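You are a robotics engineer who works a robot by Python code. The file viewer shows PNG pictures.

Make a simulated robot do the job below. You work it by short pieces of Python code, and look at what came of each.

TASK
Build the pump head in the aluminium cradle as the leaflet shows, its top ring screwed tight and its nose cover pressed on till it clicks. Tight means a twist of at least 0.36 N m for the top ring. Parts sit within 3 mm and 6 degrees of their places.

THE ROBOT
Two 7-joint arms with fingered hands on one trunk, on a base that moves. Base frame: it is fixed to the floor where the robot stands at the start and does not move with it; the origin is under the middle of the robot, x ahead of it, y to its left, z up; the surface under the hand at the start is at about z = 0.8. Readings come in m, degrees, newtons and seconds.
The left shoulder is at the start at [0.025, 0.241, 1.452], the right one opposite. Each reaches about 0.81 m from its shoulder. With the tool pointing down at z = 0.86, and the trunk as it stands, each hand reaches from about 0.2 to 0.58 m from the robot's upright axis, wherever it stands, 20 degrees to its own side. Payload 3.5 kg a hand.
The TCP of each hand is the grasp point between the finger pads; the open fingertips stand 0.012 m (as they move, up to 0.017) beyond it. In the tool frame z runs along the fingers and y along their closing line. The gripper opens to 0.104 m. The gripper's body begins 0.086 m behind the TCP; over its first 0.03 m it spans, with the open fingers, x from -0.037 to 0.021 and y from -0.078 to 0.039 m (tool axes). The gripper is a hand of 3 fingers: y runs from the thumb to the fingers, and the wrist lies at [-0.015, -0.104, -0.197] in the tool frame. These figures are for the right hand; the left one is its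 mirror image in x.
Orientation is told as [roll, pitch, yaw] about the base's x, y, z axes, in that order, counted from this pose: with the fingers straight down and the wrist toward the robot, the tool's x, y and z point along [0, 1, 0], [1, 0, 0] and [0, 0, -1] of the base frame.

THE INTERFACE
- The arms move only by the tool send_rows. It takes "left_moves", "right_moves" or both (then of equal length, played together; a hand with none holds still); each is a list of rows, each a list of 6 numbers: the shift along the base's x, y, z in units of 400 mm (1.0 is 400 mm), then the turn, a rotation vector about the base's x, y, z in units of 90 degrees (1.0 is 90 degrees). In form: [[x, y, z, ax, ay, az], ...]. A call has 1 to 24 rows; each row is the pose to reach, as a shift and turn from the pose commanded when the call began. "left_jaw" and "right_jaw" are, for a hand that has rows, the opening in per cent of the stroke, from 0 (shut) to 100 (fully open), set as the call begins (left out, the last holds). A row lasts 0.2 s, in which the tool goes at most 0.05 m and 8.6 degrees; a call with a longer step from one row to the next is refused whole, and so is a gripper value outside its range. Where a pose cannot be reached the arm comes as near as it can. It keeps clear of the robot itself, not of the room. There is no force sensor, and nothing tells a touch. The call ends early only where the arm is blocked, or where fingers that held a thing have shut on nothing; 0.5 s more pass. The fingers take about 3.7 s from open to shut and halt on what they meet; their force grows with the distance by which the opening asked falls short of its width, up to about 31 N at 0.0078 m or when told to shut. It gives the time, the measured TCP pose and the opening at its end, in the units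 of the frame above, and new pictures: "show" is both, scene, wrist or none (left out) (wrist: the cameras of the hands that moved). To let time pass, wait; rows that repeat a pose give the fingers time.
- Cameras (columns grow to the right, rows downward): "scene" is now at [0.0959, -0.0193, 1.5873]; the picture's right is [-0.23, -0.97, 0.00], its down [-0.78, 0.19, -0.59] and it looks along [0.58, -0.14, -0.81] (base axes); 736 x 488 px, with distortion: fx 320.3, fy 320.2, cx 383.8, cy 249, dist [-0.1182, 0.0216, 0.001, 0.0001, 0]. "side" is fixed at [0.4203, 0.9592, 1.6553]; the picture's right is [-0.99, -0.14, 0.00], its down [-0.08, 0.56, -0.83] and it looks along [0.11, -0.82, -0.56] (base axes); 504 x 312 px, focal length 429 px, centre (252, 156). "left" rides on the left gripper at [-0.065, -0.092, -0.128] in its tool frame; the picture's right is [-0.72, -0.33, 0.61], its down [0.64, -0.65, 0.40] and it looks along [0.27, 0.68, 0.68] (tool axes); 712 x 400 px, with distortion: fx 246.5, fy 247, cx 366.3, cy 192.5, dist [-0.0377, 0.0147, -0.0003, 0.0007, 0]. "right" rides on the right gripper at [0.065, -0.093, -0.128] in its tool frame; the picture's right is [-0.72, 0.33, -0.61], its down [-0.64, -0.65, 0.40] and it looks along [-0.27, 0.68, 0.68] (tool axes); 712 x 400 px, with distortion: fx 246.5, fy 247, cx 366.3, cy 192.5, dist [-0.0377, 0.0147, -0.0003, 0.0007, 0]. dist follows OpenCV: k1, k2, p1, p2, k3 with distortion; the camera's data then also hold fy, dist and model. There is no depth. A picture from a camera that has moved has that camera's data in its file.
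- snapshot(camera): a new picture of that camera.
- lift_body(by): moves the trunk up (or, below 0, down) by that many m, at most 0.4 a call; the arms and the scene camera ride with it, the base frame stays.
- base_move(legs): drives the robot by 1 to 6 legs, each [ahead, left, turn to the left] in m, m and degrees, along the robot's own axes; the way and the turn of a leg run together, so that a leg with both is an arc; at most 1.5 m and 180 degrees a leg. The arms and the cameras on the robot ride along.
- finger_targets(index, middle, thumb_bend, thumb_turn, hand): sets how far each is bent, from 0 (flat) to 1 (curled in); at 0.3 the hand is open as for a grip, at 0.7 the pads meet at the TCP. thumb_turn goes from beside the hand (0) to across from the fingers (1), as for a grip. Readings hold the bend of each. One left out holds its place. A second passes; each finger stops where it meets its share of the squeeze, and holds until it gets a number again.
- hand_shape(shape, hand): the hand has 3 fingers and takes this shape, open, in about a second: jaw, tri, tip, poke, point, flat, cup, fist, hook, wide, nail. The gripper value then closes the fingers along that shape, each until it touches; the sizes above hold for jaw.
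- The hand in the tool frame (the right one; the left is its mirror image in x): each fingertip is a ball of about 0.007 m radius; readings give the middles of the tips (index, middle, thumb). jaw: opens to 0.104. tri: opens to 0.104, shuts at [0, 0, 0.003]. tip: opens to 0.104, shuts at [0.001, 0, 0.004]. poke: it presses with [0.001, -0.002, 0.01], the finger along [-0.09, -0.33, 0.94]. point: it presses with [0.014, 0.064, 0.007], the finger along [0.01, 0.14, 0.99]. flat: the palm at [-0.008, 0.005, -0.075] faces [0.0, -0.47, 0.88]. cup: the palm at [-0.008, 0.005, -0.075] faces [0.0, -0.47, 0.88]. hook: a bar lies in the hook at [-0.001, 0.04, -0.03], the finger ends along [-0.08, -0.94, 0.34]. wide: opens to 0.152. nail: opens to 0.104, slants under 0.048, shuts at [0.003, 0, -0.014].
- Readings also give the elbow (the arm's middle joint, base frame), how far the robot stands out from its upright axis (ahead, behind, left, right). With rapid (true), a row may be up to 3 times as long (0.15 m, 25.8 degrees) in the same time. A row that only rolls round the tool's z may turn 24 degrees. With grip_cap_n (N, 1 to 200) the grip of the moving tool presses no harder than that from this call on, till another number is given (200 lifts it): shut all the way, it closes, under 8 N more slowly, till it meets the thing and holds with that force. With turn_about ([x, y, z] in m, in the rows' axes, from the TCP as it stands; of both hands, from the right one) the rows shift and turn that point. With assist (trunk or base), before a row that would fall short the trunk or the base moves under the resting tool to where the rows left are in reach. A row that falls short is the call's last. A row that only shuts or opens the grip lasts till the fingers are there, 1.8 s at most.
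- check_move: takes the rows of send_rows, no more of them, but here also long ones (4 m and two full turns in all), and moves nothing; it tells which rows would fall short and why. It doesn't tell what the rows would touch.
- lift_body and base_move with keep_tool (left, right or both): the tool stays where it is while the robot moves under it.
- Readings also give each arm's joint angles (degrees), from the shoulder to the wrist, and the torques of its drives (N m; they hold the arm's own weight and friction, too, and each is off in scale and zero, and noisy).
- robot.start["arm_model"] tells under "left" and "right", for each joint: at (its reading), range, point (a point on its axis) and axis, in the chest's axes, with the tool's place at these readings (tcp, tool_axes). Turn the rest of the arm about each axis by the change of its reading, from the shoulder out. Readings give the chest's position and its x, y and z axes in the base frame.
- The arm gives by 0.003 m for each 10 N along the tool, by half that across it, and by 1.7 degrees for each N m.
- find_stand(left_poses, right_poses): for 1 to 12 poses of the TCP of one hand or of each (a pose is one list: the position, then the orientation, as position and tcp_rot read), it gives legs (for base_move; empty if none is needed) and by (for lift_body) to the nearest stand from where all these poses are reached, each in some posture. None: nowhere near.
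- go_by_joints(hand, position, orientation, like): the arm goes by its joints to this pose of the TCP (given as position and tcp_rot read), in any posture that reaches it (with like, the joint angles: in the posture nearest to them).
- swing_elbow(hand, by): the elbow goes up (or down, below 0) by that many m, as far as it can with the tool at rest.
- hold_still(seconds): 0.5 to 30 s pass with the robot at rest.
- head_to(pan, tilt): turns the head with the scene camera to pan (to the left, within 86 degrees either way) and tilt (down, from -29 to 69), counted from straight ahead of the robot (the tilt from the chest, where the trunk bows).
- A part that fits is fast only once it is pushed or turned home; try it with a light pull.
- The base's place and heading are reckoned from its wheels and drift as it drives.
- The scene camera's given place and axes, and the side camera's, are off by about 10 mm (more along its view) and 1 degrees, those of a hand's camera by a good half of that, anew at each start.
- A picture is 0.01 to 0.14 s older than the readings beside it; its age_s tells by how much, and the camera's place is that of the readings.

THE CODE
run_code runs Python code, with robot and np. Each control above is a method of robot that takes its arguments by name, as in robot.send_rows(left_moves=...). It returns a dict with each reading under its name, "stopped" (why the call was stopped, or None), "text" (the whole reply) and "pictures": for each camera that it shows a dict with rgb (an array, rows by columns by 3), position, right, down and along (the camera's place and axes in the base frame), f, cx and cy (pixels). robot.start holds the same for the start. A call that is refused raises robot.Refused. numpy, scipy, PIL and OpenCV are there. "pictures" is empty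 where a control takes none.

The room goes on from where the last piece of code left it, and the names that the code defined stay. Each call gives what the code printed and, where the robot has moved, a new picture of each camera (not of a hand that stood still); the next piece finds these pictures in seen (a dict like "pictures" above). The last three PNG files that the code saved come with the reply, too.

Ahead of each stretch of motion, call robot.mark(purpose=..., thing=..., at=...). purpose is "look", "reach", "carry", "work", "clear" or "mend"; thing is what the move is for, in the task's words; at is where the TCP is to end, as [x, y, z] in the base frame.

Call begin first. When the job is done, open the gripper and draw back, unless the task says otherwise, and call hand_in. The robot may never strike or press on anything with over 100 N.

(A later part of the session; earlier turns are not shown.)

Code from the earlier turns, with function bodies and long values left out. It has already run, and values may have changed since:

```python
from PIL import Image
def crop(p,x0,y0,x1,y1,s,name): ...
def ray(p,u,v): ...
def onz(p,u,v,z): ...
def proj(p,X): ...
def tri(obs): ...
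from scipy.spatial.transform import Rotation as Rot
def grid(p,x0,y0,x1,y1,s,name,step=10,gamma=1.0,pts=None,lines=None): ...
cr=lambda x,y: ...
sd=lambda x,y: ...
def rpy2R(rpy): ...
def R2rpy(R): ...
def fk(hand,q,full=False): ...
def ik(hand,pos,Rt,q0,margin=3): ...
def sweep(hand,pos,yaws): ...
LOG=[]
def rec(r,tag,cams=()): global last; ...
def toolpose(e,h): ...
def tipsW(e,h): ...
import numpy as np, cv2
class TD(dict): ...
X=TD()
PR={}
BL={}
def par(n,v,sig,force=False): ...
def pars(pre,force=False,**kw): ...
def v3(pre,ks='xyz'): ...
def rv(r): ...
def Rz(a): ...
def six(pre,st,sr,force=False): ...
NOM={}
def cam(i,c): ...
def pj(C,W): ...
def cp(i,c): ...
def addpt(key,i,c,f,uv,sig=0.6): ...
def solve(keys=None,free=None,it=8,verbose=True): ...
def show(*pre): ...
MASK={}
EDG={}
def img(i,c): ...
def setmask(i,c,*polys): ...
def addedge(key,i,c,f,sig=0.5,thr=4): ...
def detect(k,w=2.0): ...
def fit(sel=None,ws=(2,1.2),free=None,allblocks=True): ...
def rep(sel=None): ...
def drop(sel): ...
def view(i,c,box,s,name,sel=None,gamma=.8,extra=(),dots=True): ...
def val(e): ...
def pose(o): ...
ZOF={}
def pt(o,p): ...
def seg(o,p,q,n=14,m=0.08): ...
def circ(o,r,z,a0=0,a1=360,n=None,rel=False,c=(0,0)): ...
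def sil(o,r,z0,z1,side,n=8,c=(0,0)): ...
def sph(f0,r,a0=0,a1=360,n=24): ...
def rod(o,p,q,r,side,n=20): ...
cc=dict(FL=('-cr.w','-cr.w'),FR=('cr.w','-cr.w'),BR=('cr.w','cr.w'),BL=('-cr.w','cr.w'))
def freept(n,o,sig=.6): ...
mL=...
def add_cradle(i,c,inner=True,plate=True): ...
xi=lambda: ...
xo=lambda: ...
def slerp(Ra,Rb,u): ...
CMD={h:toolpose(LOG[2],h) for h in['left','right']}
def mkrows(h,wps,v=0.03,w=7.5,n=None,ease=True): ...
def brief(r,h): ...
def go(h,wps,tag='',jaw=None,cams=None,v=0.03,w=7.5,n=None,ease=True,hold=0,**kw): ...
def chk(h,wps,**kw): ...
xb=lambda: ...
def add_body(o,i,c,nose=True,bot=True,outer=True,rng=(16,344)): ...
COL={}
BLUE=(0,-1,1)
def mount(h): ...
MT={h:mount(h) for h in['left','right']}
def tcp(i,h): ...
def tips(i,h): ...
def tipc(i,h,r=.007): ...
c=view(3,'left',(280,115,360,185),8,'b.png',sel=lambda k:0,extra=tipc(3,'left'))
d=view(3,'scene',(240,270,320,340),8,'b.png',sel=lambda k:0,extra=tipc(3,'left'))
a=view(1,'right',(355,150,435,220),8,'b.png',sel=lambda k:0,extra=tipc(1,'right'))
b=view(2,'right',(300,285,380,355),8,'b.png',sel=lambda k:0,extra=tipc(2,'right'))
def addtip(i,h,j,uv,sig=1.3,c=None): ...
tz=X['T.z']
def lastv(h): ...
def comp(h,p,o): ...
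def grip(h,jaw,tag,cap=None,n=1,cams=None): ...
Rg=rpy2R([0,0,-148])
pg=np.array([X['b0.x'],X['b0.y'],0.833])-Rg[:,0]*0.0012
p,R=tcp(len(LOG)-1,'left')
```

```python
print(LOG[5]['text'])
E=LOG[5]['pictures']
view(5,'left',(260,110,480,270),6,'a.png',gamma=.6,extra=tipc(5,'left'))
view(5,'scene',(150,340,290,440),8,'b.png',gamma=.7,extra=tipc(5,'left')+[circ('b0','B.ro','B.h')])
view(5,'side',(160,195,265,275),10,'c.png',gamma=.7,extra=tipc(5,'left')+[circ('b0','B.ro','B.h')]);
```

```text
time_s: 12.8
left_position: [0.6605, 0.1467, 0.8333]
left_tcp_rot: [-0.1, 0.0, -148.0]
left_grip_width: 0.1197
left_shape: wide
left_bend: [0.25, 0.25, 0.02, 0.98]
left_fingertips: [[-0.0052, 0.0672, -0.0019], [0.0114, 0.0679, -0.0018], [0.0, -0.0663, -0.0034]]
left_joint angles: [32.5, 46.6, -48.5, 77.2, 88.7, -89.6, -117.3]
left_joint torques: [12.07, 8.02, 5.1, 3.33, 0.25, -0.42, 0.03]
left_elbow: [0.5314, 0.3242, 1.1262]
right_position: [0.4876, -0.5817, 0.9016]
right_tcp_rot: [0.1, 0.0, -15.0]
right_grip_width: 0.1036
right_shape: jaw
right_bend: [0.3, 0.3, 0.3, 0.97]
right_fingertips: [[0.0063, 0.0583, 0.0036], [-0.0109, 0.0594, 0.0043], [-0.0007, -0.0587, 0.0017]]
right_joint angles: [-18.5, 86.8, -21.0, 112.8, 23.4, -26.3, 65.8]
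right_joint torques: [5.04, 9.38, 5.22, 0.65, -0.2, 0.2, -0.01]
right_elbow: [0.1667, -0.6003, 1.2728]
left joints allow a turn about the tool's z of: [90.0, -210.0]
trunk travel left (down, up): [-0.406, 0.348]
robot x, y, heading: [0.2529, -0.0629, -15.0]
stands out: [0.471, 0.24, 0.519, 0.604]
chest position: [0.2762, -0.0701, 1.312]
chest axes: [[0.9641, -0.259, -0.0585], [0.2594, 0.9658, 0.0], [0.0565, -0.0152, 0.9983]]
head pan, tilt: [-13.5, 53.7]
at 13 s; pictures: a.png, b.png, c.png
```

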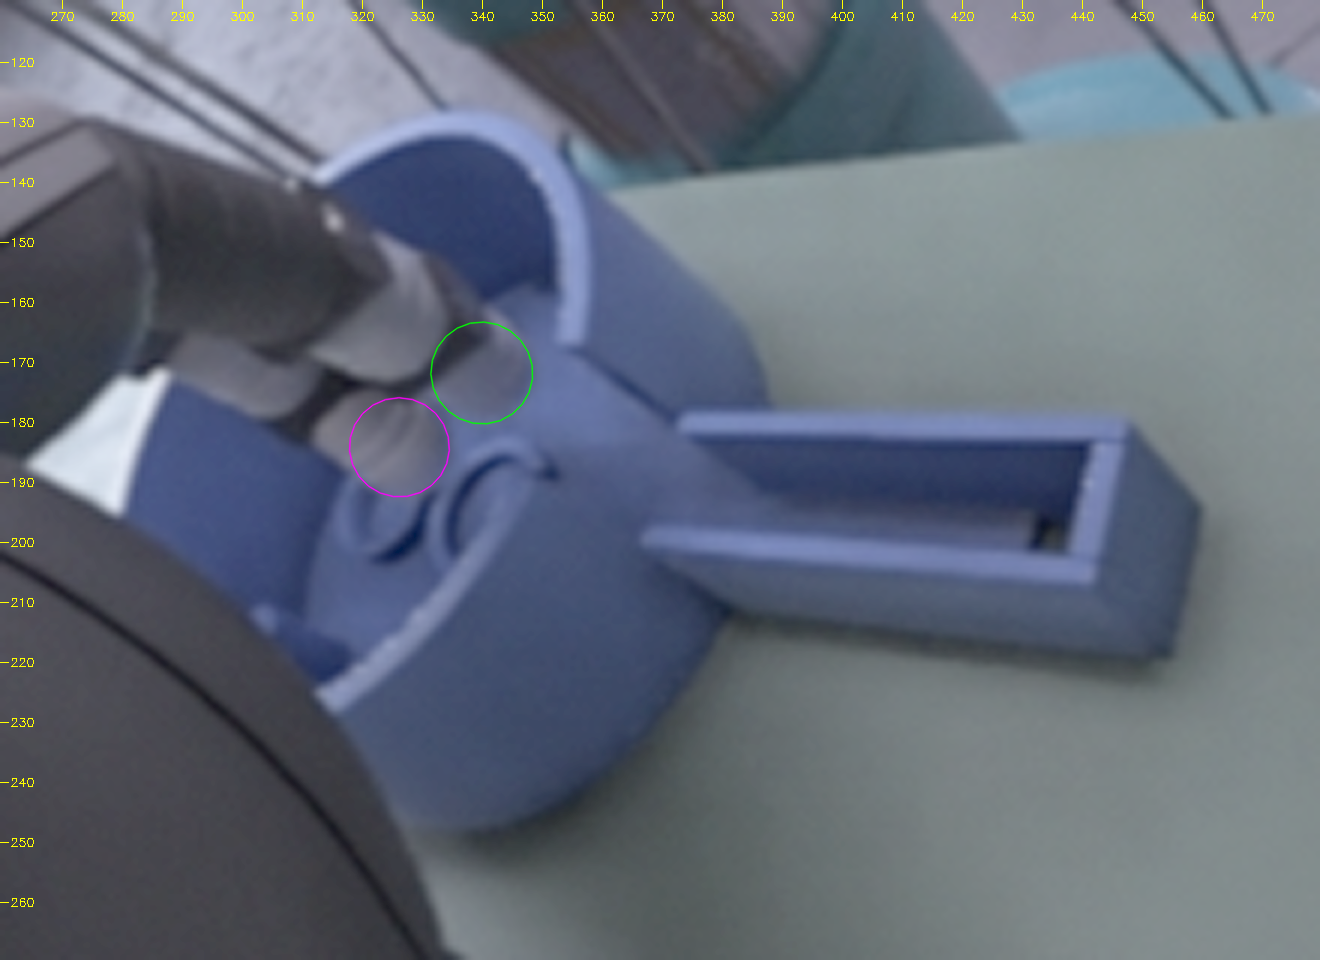

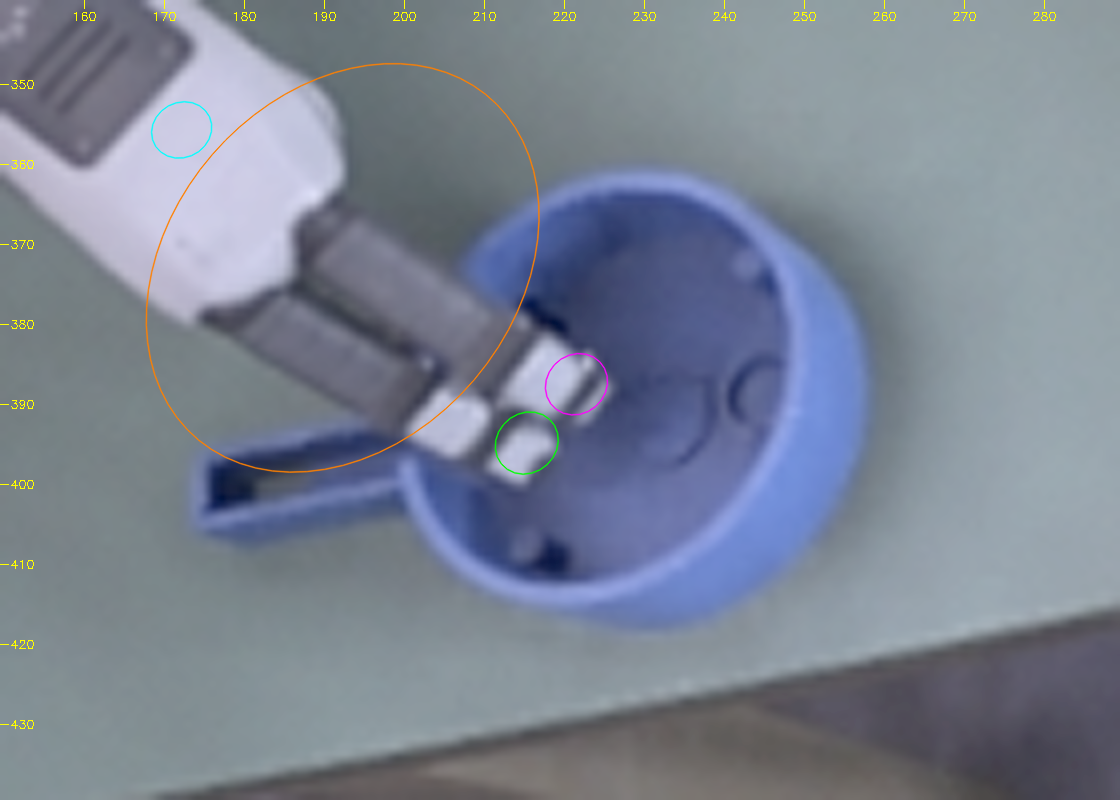

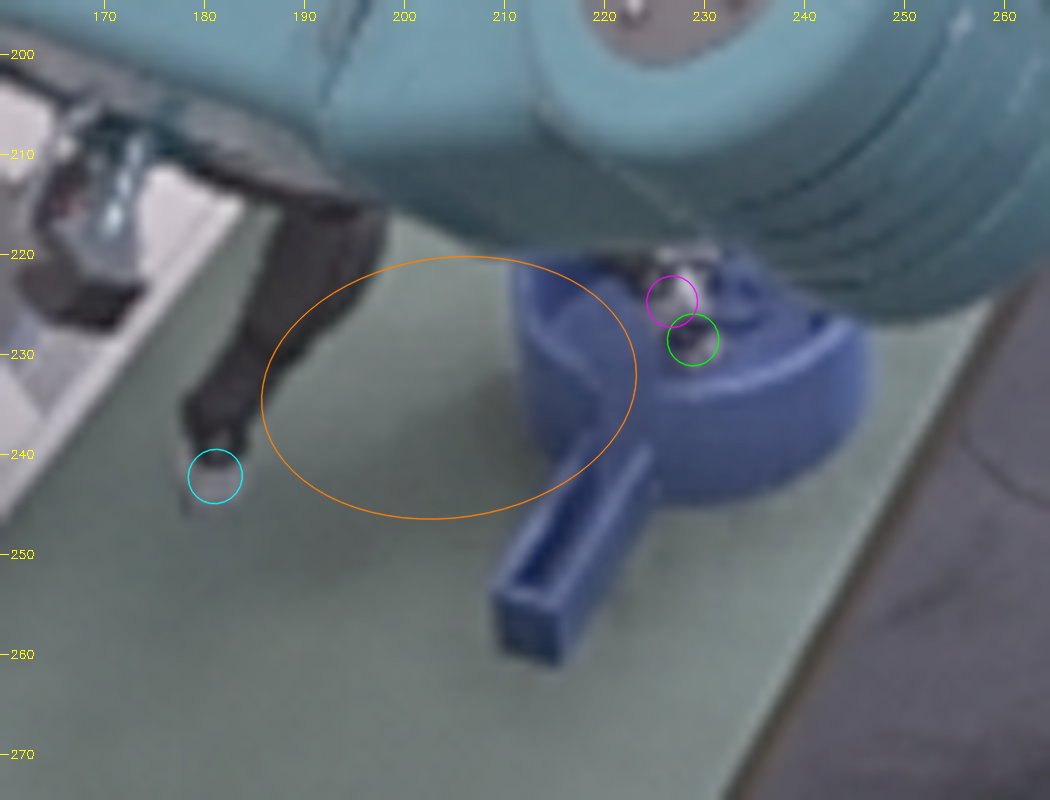

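```python
setmask(5,'left',[(0,170),(120,138),(260,118),(295,130),(335,148),(352,172),(332,196),(310,187),(285,178),(275,188),(320,230),(345,290),(400,318),(425,345),(420,380),(360,380),(215,275),(160,345),(60,400),(0,400)])
pars('b1',x=(.6,.05),y=(.085,.05),c=(np.radians(77),.3));ZOF['b1']='T.z'
addpt('p.bs1',5,'left',pt('b1',(xb,'B.sw','B.h')),np.array([356.5,167.3]))
addpt('p.bn1',5,'left',pt('b1',('B.L','-B.nw','B.nh')),np.array([442,206.7]));addpt('p.bn2',5,'left',pt('b1',('B.L','B.nw','B.nh')),np.array([447.7,179.7]))
addpt('p.bn3',5,'left',pt('b1',('B.L','B.nw',0)),np.array([459.7,194.3]),1);addpt('p.bn4',5,'left',pt('b1',('B.L','-B.nw',0)),np.array([454.7,219.5]),1)
addpt('p.bn5',5,'left',pt('b1',(xb,'B.nw','B.nh')),np.array([373.5,178.3]),1.5)
solve(free=lambda n:n.startswith('b1'))
add_body('b1',5,'left',rng=(16,344));COL[5,'left','b1.bot']=BLUE
setmask(5,'scene',[(150,340),(195,345),(228,385),(218,402),(198,397),(150,370)])
addedge('b1.in',5,'scene',circ('b1','B.ri','B.h',16,344),sig=1)
fit(lambda k:k[0]==5,ws=(2,1.2));show('b1','B','mleft','T')
view(5,'left',(260,110,480,270),6,'a.png',gamma=.6);
```

```text
n 12 params 3 med|r| 0.48
n 2375 params 168 med|r| 0.22
n 2372 params 168 med|r| 0.22
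b1 x=606.66(0.57) y=88.64(0.54) c=76.09(0.16)
B ro=49.66(0.14) ri=45.55(0.12) h=42.65(0.32) L=110.45(0.29) nw=9.26(0.05) nh=22.12(0.40) sw=8.98(0.26) ni=6.74(0.05) hf=4.00(0.00)
mleft x=2.68(0.54) y=-0.17(0.61) z=7.44(0.65) a=0.93(0.09) b=-0.51(0.08) c=0.36(0.10)
T z=800.56(0.81)
at 13 s; pictures: a.png
```

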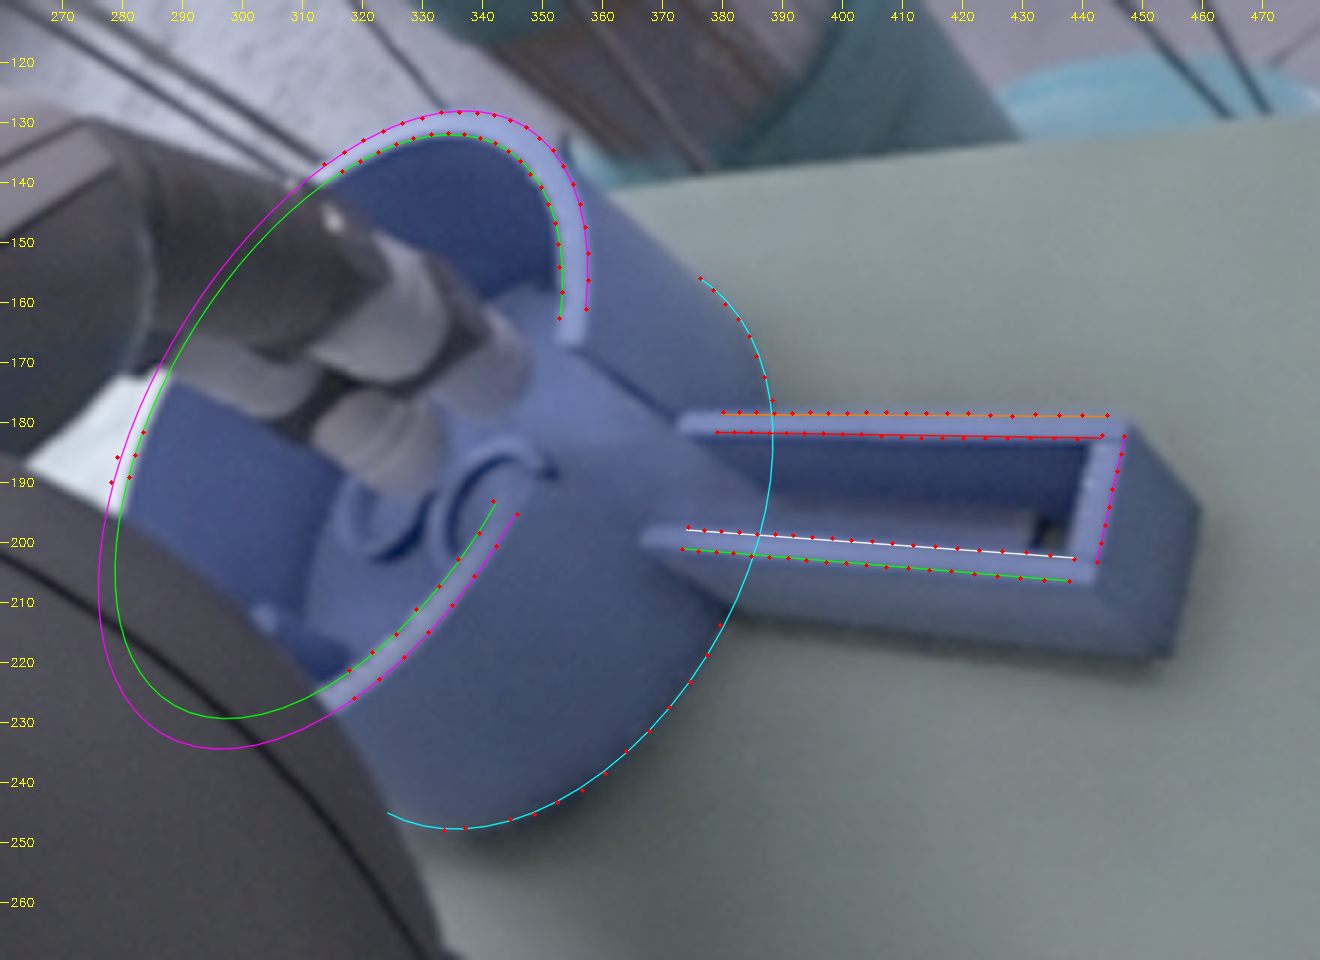

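```python
Rg=rpy2R([0,0,-152]);pg=np.array([X['b1.x'],X['b1.y'],0.833])-Rg[:,0]*0.0012
robot.mark(purpose='mend',thing='pump body',at=list(map(float,pg)))
p0=CMD['left'][0]
t1=comp('left',pg+[0,0,.032],Rg)
e=go('left',[(p0+[-.008,-.008,.028],None),t1],'L above body again',v=0.02)
p,R=tcp(len(LOG)-1,'left');print(p-pg,R2rpy(R))
add_body('b1',6,'left');COL[6,'left','b1.bot']=BLUE
view(6,'left',(280,130,600,340),4,'a.png',gamma=.6,extra=tipc(6,'left'));
```

```text
# 6 L above body again stopped: None
t 14.4 pos [0.6063, 0.092, 0.8657] rot [-0.1, 0.4, -152.1] w 0.1214 bend [0.25, 0.25, 0.03, 0.98]
 tips [[-0.0052, 0.0672, -0.0019], [0.0114, 0.0679, -0.0018], [-0.0006, -0.0682, -0.0028]] 
 q [30.3, 48.4, -51.4, 97.2, 87.4, -87.8, -102.6] tau [10.99, 6.0, 5.5, 3.04, 0.44, -0.28, -0.02] chest [0.276, -0.0701, 1.3126]
 cmd [0.6046 0.0926 0.8663] [   0.1    0.2 -152.2]
["left joints allow a turn about the tool's z of: [150.0, -190.0]"]
[-0.0008  0.0014  0.0317] [  -0.0311    0.4874 -152.0067]
at 14 s; pictures: scene, left, side, a.png
```

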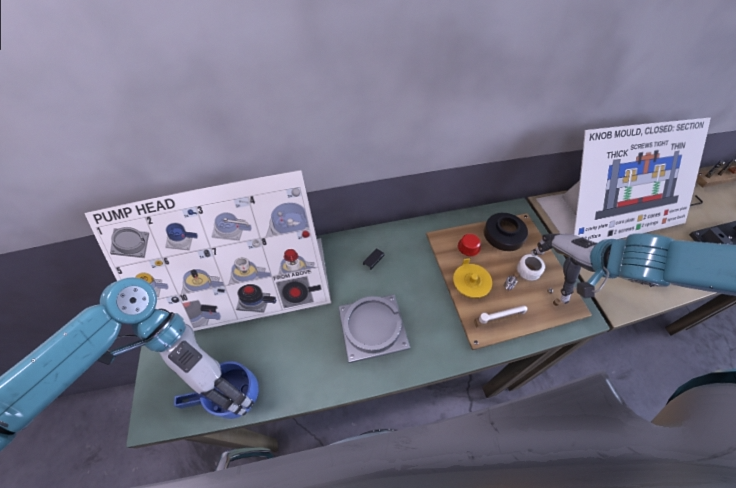

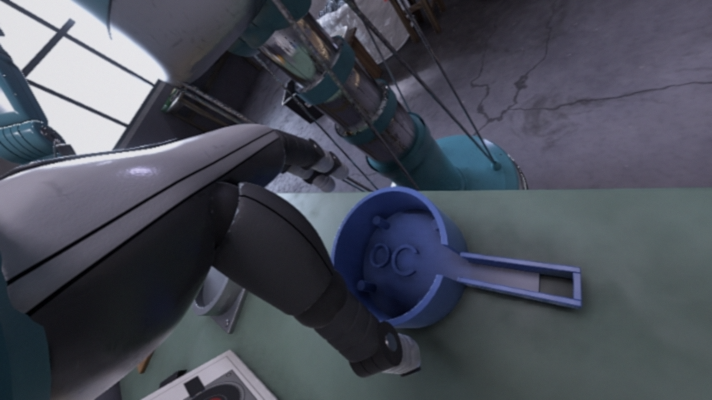

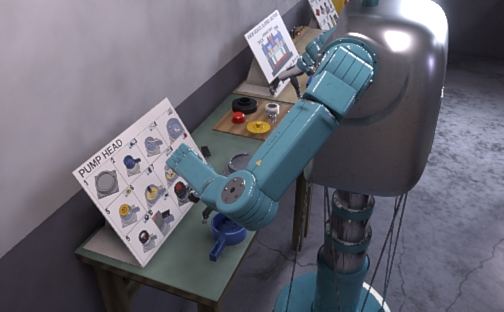

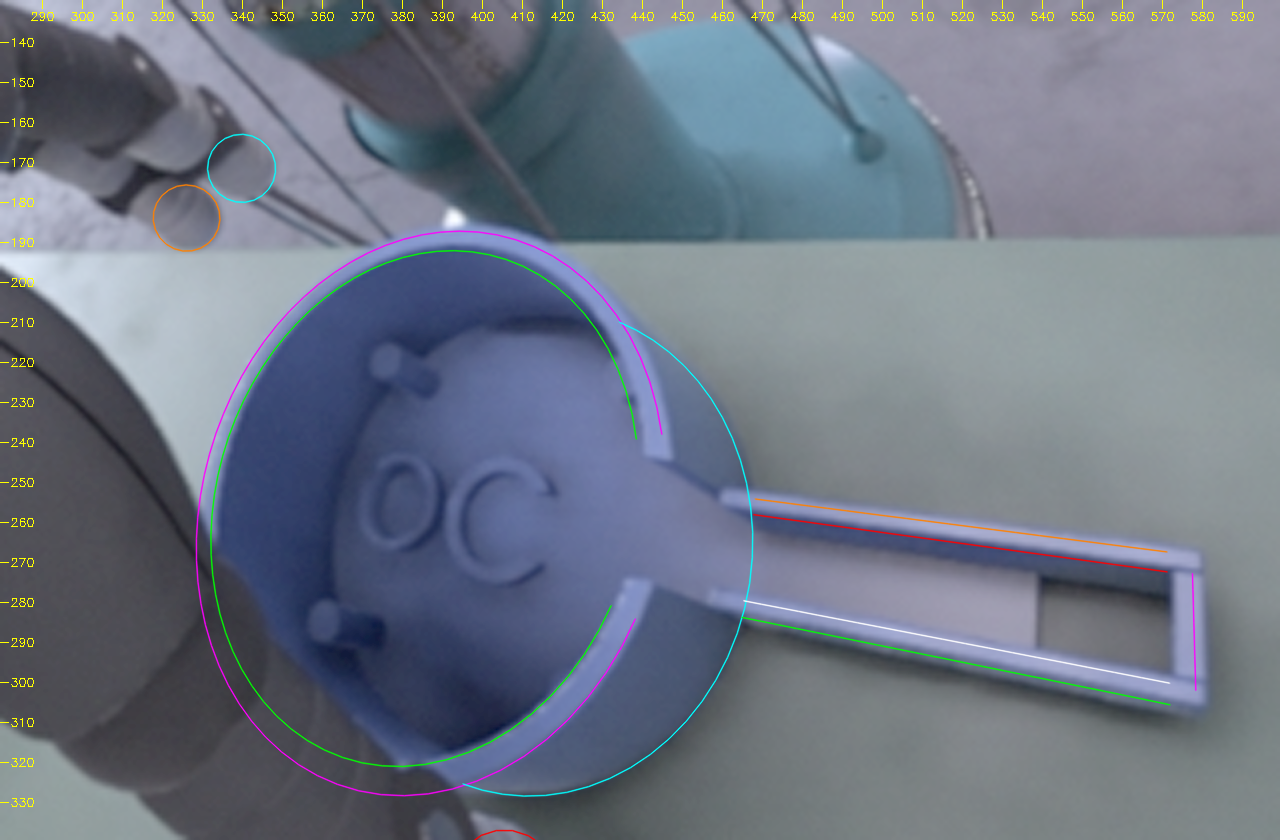

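```python
for k in range(3):
    s=robot.snapshot(camera='left');pp=s['pictures']['left']
    print([k for k in s.keys()] if k==0 else '',s.get('left_position'),s.get('left_tcp_rot'),pp['position'],pp['along'],pp['age_s'],s.get('time_s'))
pp0=LOG[6]['pictures']['left'];print(pp0['position'],pp0['along'],pp0['age_s'],seen['left']['position'],seen['left']['along'])
g=lambda p:cv2.cvtColor(p['rgb'],cv2.COLOR_RGB2GRAY).astype(np.float32)[190:330,400:600]
print(cv2.phaseCorrelate(g(pp0),g(pp)),np.abs(g(pp0)-g(pp)).mean())
print(s['text'])
```

```text
['stopped', 'text', 'taken', 'pictures'] None None [0.6551 0.1917 0.9946] [-0.4728 -0.555  -0.6844] 0.043 None
 None None [0.6551 0.1917 0.9946] [-0.4728 -0.555  -0.6844] 0.043 None
 None None [0.6551 0.1917 0.9946] [-0.4728 -0.555  -0.6844] 0.043 None
[0.6551 0.1917 0.9946] [-0.4728 -0.555  -0.6844] 0.043 [0.6551 0.1917 0.9946] [-0.4728 -0.555  -0.6844]
((0.0216034799815219, -0.051596607133475914), 0.9716017631689707) 6.6153927
taken
at 14 s; pictures: none, as the robot has not moved
```

```python
MASK[6,'left']=MASK[5,'left']
for n in PR:
    if n.startswith('v') and n[1].isdigit(): PR[n]=(0,0.0006 if n[-1] in 'xyz' else np.radians(.1))
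addpt('p.bs1',6,'left',pt('b1',(xb,'B.sw','B.h')),np.array([447.5,244]));addpt('p.bs2',6,'left',pt('b1',(xb,'-B.sw','B.h')),np.array([442.5,274.7]))
addpt('p.bn1',6,'left',pt('b1',('B.L','-B.nw','B.nh')),np.array([581,305.7]));addpt('p.bn2',6,'left',pt('b1',('B.L','B.nw','B.nh')),np.array([579.7,267]))
solve();fit(lambda k:k[0]==6,ws=(2,1.2));show('b1','B','mleft','T','cr')
def vdiff(h):
  for i,e in enumerate(LOG):
    if (i,h) in NOM and any(k[:2]==(i,h) for k in BL):
        p,R=toolpose(e,h);a,M=MT[h];Rc,t,_=NOM[i,h]
        print(i,'tcp-cam',np.round((p+R@a-t)*1e3,2),np.round(Rot.from_matrix(R@M.T@Rc).as_rotvec(degrees=True),2),'fit',np.round(v3('v%d%s'%(i,h))*1e3,2),np.round(np.degrees(v3('v%d%s'%(i,h),'abc')),2))
vdiff('left')
view(6,'left',(320,170,600,340),5,'a.png',gamma=.6);rep(lambda k:k[0]>=5)
```

```text
n 2380 params 174 med|r| 0.21
n 2579 params 174 med|r| 0.22
n 2577 params 174 med|r| 0.22
b1 x=606.54(0.65) y=89.61(0.65) c=75.94(0.17)
B ro=49.67(0.15) ri=45.62(0.14) h=42.63(0.31) L=110.51(0.33) nw=9.19(0.04) nh=22.24(0.38) sw=9.04(0.19) ni=6.79(0.04) hf=4.00(0.00)
mleft x=3.12(0.56) y=0.11(0.63) z=6.82(0.77) a=0.88(0.11) b=-0.41(0.10) c=0.37(0.11)
T z=800.73(0.87)
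cr x=600.50(0.60) y=-218.98(0.53) c=-104.98(0.17) w=63.98(0.20) hp=6.93(0.70) h=30.73(0.65) hf=19.20(0.73) ri=50.49(0.11) ro=59.77(0.12) nw=10.65(0.24) s=54.92(0.19) hs=7.58(0.84)
0 tcp-cam [ 0.4  -0.18  0.15] [ 0.07 -0.06 -0.01] fit [0.18 0.05 0.08] [-0.   -0.05  0.01]
1 tcp-cam [-0.7   0.03  0.61] [-0.   -0.08 -0.06] fit [-0.08 -0.15  0.12] [ 0.01  0.02 -0.01]
2 tcp-cam [0.4  0.93 0.71] [ 0.04  0.04 -0.  ] fit [0.38 0.05 0.25] [-0.01 -0.05  0.01]
3 tcp-cam [-0.84  0.49 -0.7 ] [0.04 0.14 0.03] fit [-0.13  0.41 -0.2 ] [ 0.11 -0.01  0.01]
4 tcp-cam [-1.34 -0.66 -0.59] [-0.01  0.02  0.01] fit [-0.17 -0.38  0.37] [-0.01  0.06  0.01]
5 tcp-cam [-1.68  2.92 -0.68] [-0.08  0.05 -0.1 ] fit [-0.35  0.32 -0.7 ] [ 0.07 -0.02 -0.11]
6 tcp-cam [1.36 0.81 0.96] [ 0.02  0.11 -0.09] fit [ 0.3  -0.24  0.1 ] [-0.05  0.01  0.09]
(5, 'left', 'p.bs1') 2 mean -0.49 rms 0.52
(5, 'left', 'p.bn1') 2 mean -0.31 rms 0.38
(5, 'left', 'p.bn2') 2 mean -0.34 rms 0.48
(5, 'left', 'p.bn3') 2 mean -0.32 rms 0.48
(5, 'left', 'p.bn4') 2 mean -0.35 rms 0.41
(5, 'left', 'p.bn5') 2 mean -0.11 rms 0.28
(5, 'left', 'b1.in') 31 mean 0.14 rms 0.22
(5, 'left', 'b1.top') 31 mean -0.05 rms 0.22
(5, 'left', 'b1.bot') 21 mean 0.05 rms 0.29
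(5, 'left', 'b1.na') 20 mean 0.35 rms 0.37
(5, 'left', 'b1.nb') 20 mean -0.21 rms 0.30
(5, 'left', 'b1.nc') 20 mean 0.31 rms 0.34
(5, 'left', 'b1.nd') 20 mean -0.26 rms 0.27
(5, 'left', 'b1.ne') 8 mean -0.06 rms 0.11
(5, 'scene', 'b1.in') 55 mean -0.00 rms 0.09
(6, 'left', 'p.bs1') 2 mean 0.12 rms 0.40
(6, 'left', 'p.bs2') 2 mean 0.34 rms 0.34
(6, 'left', 'p.bn1') 2 mean 0.01 rms 0.24
(6, 'left', 'p.bn2') 2 mean 0.23 rms 0.30
(6, 'left', 'b1.in') 46 mean -0.06 rms 0.15
(6, 'left', 'b1.top') 42 mean 0.07 rms 0.31
(6, 'left', 'b1.bot') 21 mean -0.02 rms 0.35
(6, 'left', 'b1.na') 20 mean -0.07 rms 0.20
(6, 'left', 'b1.nb') 20 mean 0.01 rms 0.11
(6, 'left', 'b1.nc') 20 mean -0.25 rms 0.38
(6, 'left', 'b1.nd') 20 mean 0.15 rms 0.17
(6, 'left', 'b1.ne') 8 mean 0.03 rms 0.20
at 14 s; pictures: a.png
```

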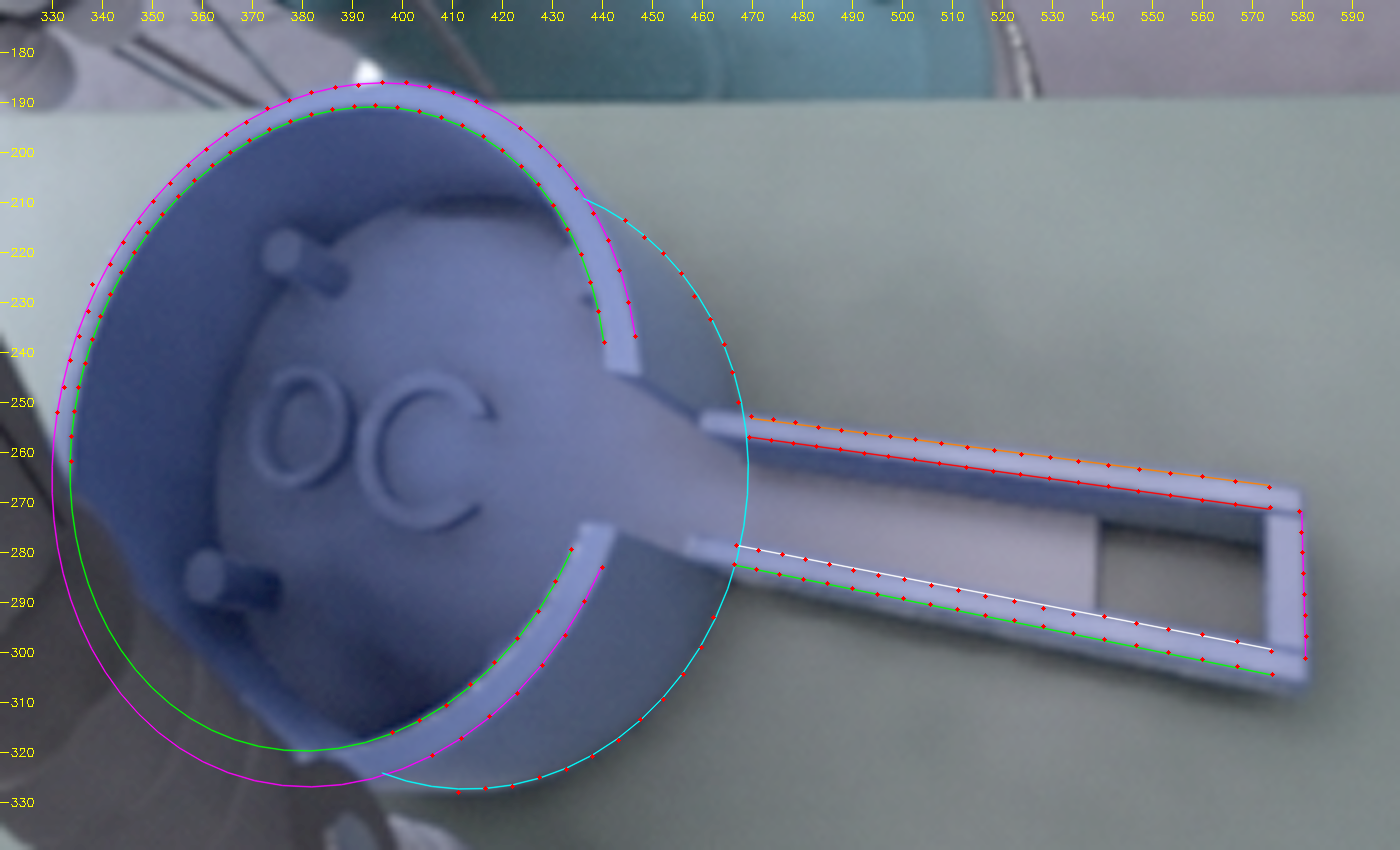

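```python
def vprior(i,h):
    cam(i,h);e=LOG[i];p,R=toolpose(e,h);a,M=MT[h];Rc,t,_=NOM[i,h]
    d=np.clip(p+R@a-t,-.0015,.0015)*.35;r=Rot.from_matrix(R@M.T@Rc).as_rotvec()*.35
    for k,v in zip('xyzabc',np.r_[d,r]):
        n='v%d%s.%s'%(i,h,k);PR[n]=(v,0.0005 if k in'xyz' else np.radians(.07));X[n]=v
for i in range(7): vprior(i,'left')
for i in range(3): vprior(i,'right')
_rec=rec
def rec(r,tag,cams=()):
    e=_rec(r,tag,cams)
    for h in['left','right']:
        if h in e['pictures']: vprior(len(LOG)-1,h)
    return e
solve()
pg=np.array([X['b1.x'],X['b1.y'],0.833])-Rg[:,0]*0.0012
robot.mark(purpose='reach',thing='pump body',at=list(map(float,pg)))
e=go('left',[comp('left',pg,Rg)],'L at body',v=0.015)
p,R=tcp(len(LOG)-1,'left');print(p-pg,R2rpy(R))
```

```text
n 2577 params 174 med|r| 0.22
# 7 L at body stopped: None
t 15.5 pos [0.6079, 0.0918, 0.8349] rot [0.3, -0.2, -152.4] w 0.1214 bend [0.25, 0.25, 0.03, 0.98]
 tips [[-0.0052, 0.0672, -0.0019], [0.0114, 0.0679, -0.0018], [-0.0006, -0.0682, -0.0028]] 
 q [29.4, 45.5, -52.6, 90.7, 85.8, -85.9, -107.7] tau [10.86, 6.03, 4.97, 4.22, 0.31, -0.26, -0.01] chest [0.2761, -0.0701, 1.3126]
 cmd [0.6049 0.0928 0.8344] [   0.1   -0.2 -152.2]
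["left joints allow a turn about the tool's z of: [150.0, -170.0]"]
[0.0013 0.0002 0.0004] [   0.2996   -0.1154 -152.3802]
at 16 s; pictures: scene, left, side
```

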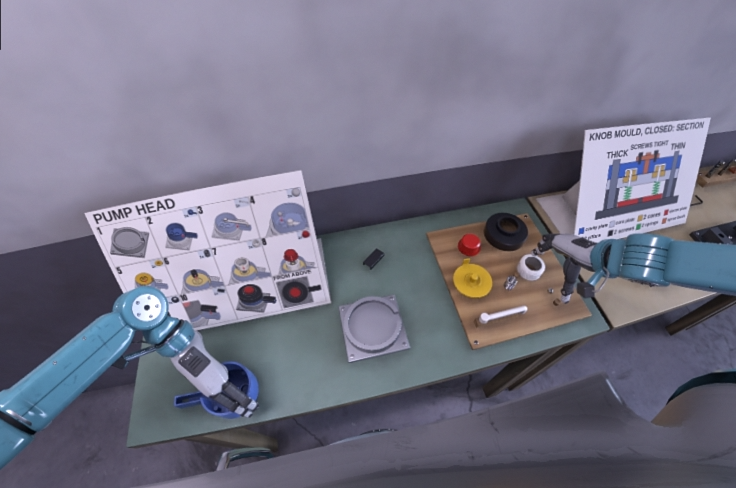

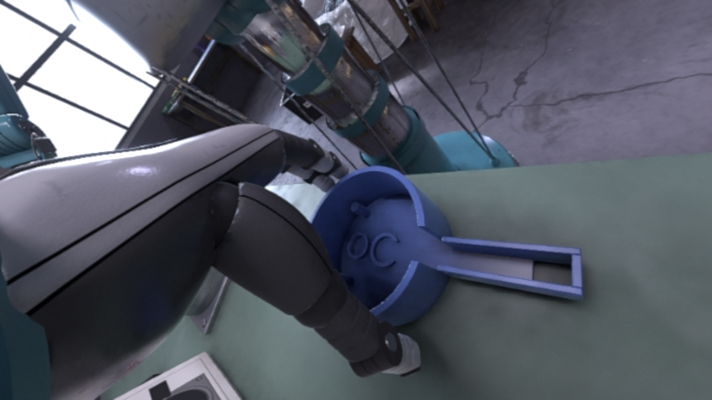

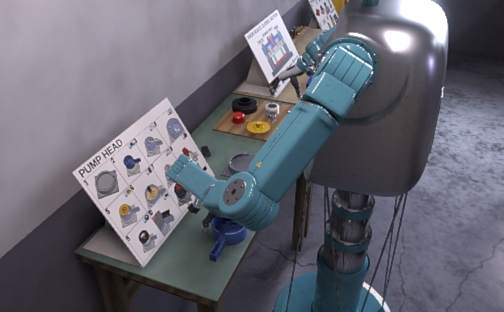

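```python
e=grip('left',0,'L grip body',cap=12)
MASK[7,'left']=MASK[5,'left'];add_body('b1',7,'left');COL[7,'left','b1.bot']=BLUE
fit(lambda k:k[0]==7,ws=(2.5,1.5,1.2));show('b1','B')
view(7,'left',(300,150,600,340),4,'a.png',gamma=.6);
view(8,'left',(300,150,600,370),4,'b.png',gamma=.6,extra=[EDG[k][0] for k in EDG if k[0]==7]+tipc(8,'left'));
```

```text
# 8 L grip body stopped: None
t 17.5 pos [0.6063, 0.0907, 0.8359] rot [0.3, -0.3, -152.4] w 0.0968 bend [0.31, 0.34, 0.33, 0.98]
 tips [[-0.0056, 0.0575, 0.0031], [0.0112, 0.0537, 0.0041], [-0.0002, -0.0578, 0.0015]] 
 q [29.5, 45.6, -52.5, 90.8, 86.0, -86.2, -107.7] tau [10.48, 5.16, 4.03, 2.99, 0.17, -0.12, -0.01] chest [0.2761, -0.0701, 1.3126]
 cmd [0.6049 0.0928 0.8344] [   0.1   -0.2 -152.2]
["left joints allow a turn about the tool's z of: [150.0, -170.0]"]
n 2746 params 180 med|r| 0.22
n 2742 params 180 med|r| 0.22
n 2743 params 180 med|r| 0.22
b1 x=606.73(0.53) y=90.40(0.52) c=75.90(0.15)
B ro=49.59(0.14) ri=45.55(0.13) h=42.50(0.28) L=110.31(0.30) nw=9.14(0.04) nh=22.23(0.35) sw=9.03(0.19) ni=6.79(0.03) hf=4.00(0.00)
at 17 s; pictures: scene, left, side, a.png, b.png
```

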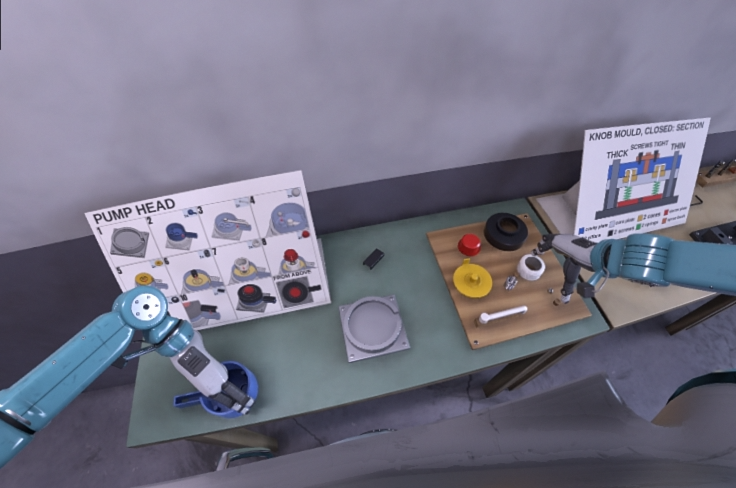

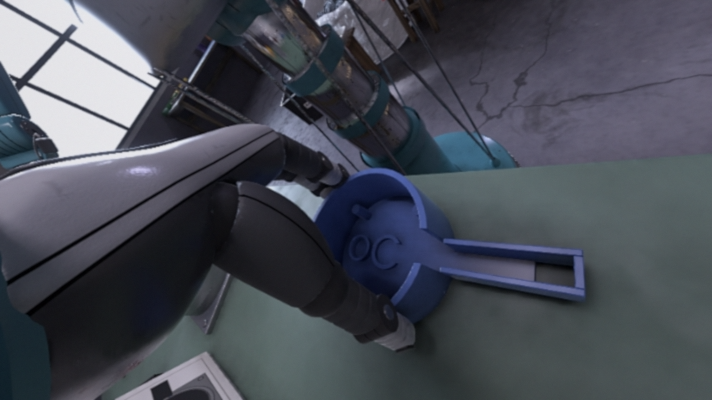

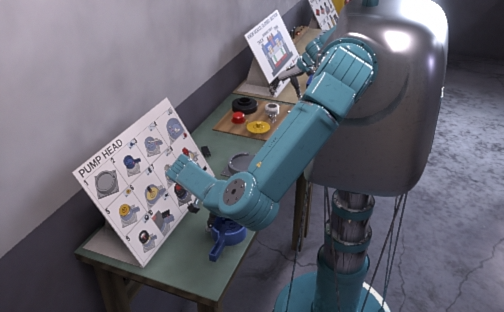

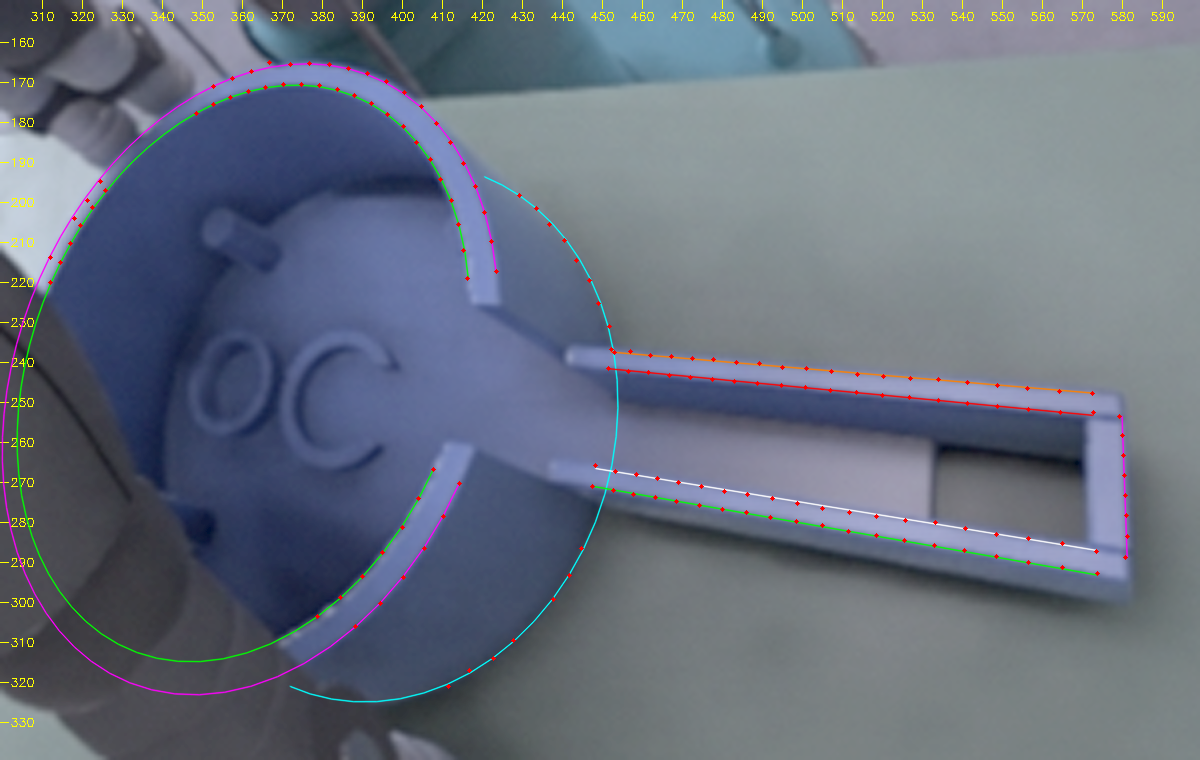

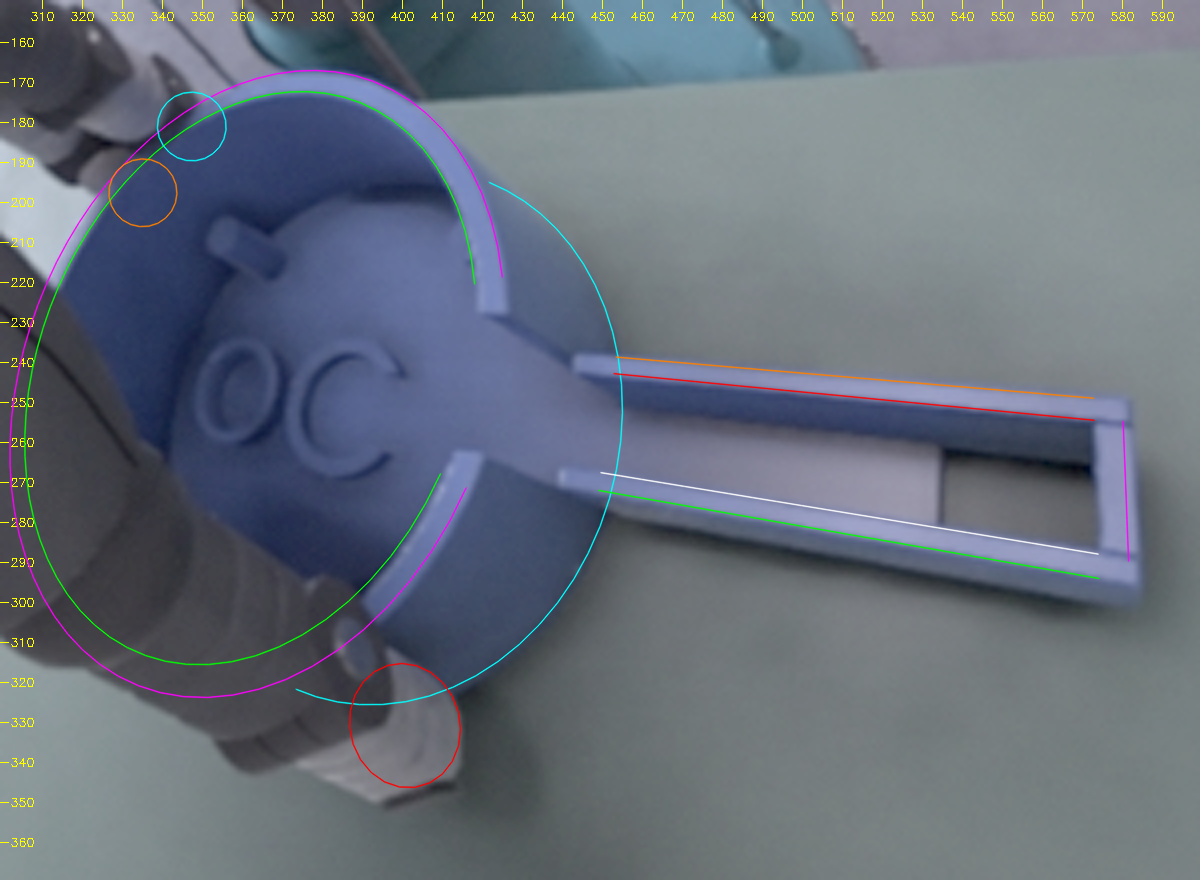

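```python
def held(name,i,h):
    def f():
        Rc,t,_=cam(i,h);R0_,t0=HB[name]
        return Rc.T@rv(v3(name,'abc'))@R0_,t+Rc.T@(t0+v3(name))
    return f
HB={}
def newheld(name,i,h,R,t,st=.005,sr=5):
    Rc,tc,_=cam(i,h);HB[name]=(Rc@R,Rc@(t-tc));six(name,st,sr,force=True)
def cloneheld(name,old,st=.003,sr=3):
    R0_,t0=HB[old];HB[name]=(rv(v3(old,'abc'))@R0_,t0+v3(old));six(name,st,sr,force=True)
def tool_for(name,i,h,Rt,tt):
    """actual tool pose that puts the held thing at Rt,tt"""
    Ro,to=held(name,i,h)();p,R=tcp(i,h);D=Rt@Ro.T
    return tt+D@(p-to),D@R
def ppose(R,t): return np.round(t*1e3,1),np.round(Rot.from_matrix(R).as_euler('ZYX',degrees=True),2)
newheld('hb8',8,'left',*pose('b1'))
Rc_,tc_=pose('cr');print(X['cr.h'],X['cr.hf'])
pt_,Rt_=tool_for('hb8',8,'left',Rc_,tc_+[0,0,X['cr.h']+0.014]);print(pt_,R2rpy(Rt_))
robot.mark(purpose='carry',thing='pump body into the cradle',at=[float(pt_[0]),float(pt_[1]),float(pt_[2]-0.0255)])
p0=CMD['left'][0]
e=go('left',[(p0+[0,0,.02],None),([0.61,0.05,0.885],[0,0,-125]),([0.61,-0.08,0.895],[0,0,-55]),(pt_,Rt_)],'L body over cradle',v=0.03,w=8.3)
```

```text
0.030563593330673586 0.019038085405833648
[ 0.6001 -0.2194  0.8799] [ 0.2675 -0.2553 26.6586]
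# 9 L body over cradle stopped: None
t 24.1 pos [0.6006, -0.2197, 0.8789] rot [0.3, -0.2, 26.6] w 0.0945 bend [0.32, 0.34, 0.33, 0.98]
 tips [[-0.0061, 0.0571, 0.0037], [0.0112, 0.0537, 0.0041], [0.0002, -0.0574, 0.0018]] 
 q [41.9, -11.4, -80.9, 75.1, 3.3, -111.5, 115.2] tau [12.41, -7.72, 3.57, 5.04, -0.47, -0.25, -0.02] chest [0.2764, -0.07, 1.312]
 cmd [ 0.6001 -0.2194  0.8799] [ 0.3 -0.3 26.7]
["left joints allow a turn about the tool's z of: [120.0, 0.0]"]
at 24 s; pictures: scene, left, side
```

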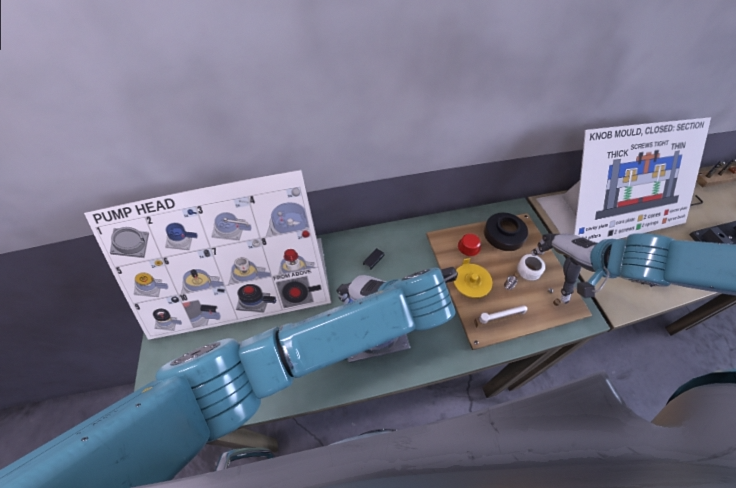

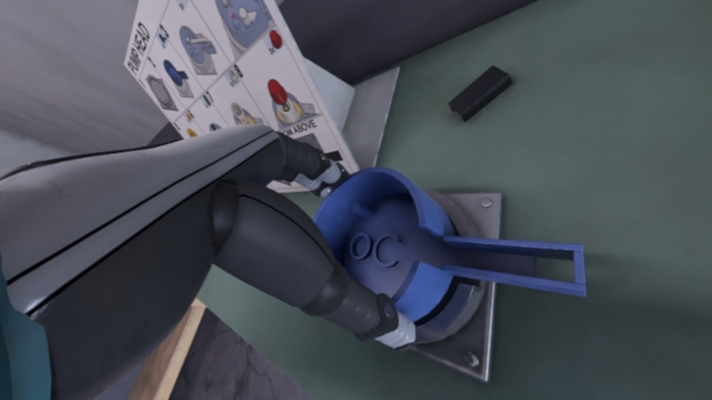

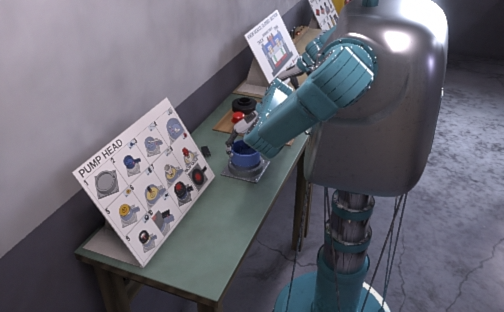

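```python
setmask(9,'left',mL);setmask(8,'left',mL)
def add_body(nm,o,i,c,nose=True,bot=True,outer=True,rng=(16,344)):
    addedge(nm+'.in',i,c,circ(o,'B.ri','B.h',*rng))
    if outer: addedge(nm+'.top',i,c,circ(o,'B.ro','B.h',*rng))
    if bot: addedge(nm+'.bot',i,c,circ(o,'B.ro',0,-80,80,rel=True),sig=1);COL[i,c,nm+'.bot']=BLUE
    if nose:
        for n_,y in[('a','B.nw'),('b','B.ni'),('c','-B.ni'),('d','-B.nw')]:
            addedge(nm+'.n'+n_,i,c,seg(o,(.056,y,'B.nh'),(.106,y,'B.nh'),20,0))
        addedge(nm+'.ne',i,c,seg(o,('B.L',-.007,'B.nh'),('B.L',.007,'B.nh'),8,0))
cloneheld('hb9','hb8');o9=held('hb9',9,'left');add_body('hb9',o9,9,'left')
addedge('cr.in',9,'left',circ('cr','cr.ri','cr.h',290,346));addedge('cr.outN',9,'left',circ('cr','cr.ro','cr.h',300,346))
ex=[seg('cr',cc[a]+('cr.hp',),cc[b]+('cr.hp',),m=0) for a,b in[('FL','FR'),('FR','BR'),('BR','BL')]]
view(9,'left',(300,150,600,390),4.5,'a.png',gamma=.6,extra=ex)
grid(LOG[9]['pictures']['left'],400,180,540,390,6,'b.png',gamma=.6)
im=LOG[9]['pictures']['left']['rgb'];grid(im,110,0,370,200,5,'c.png');
```

```text
at 24 s; pictures: a.png, b.png, c.png
```

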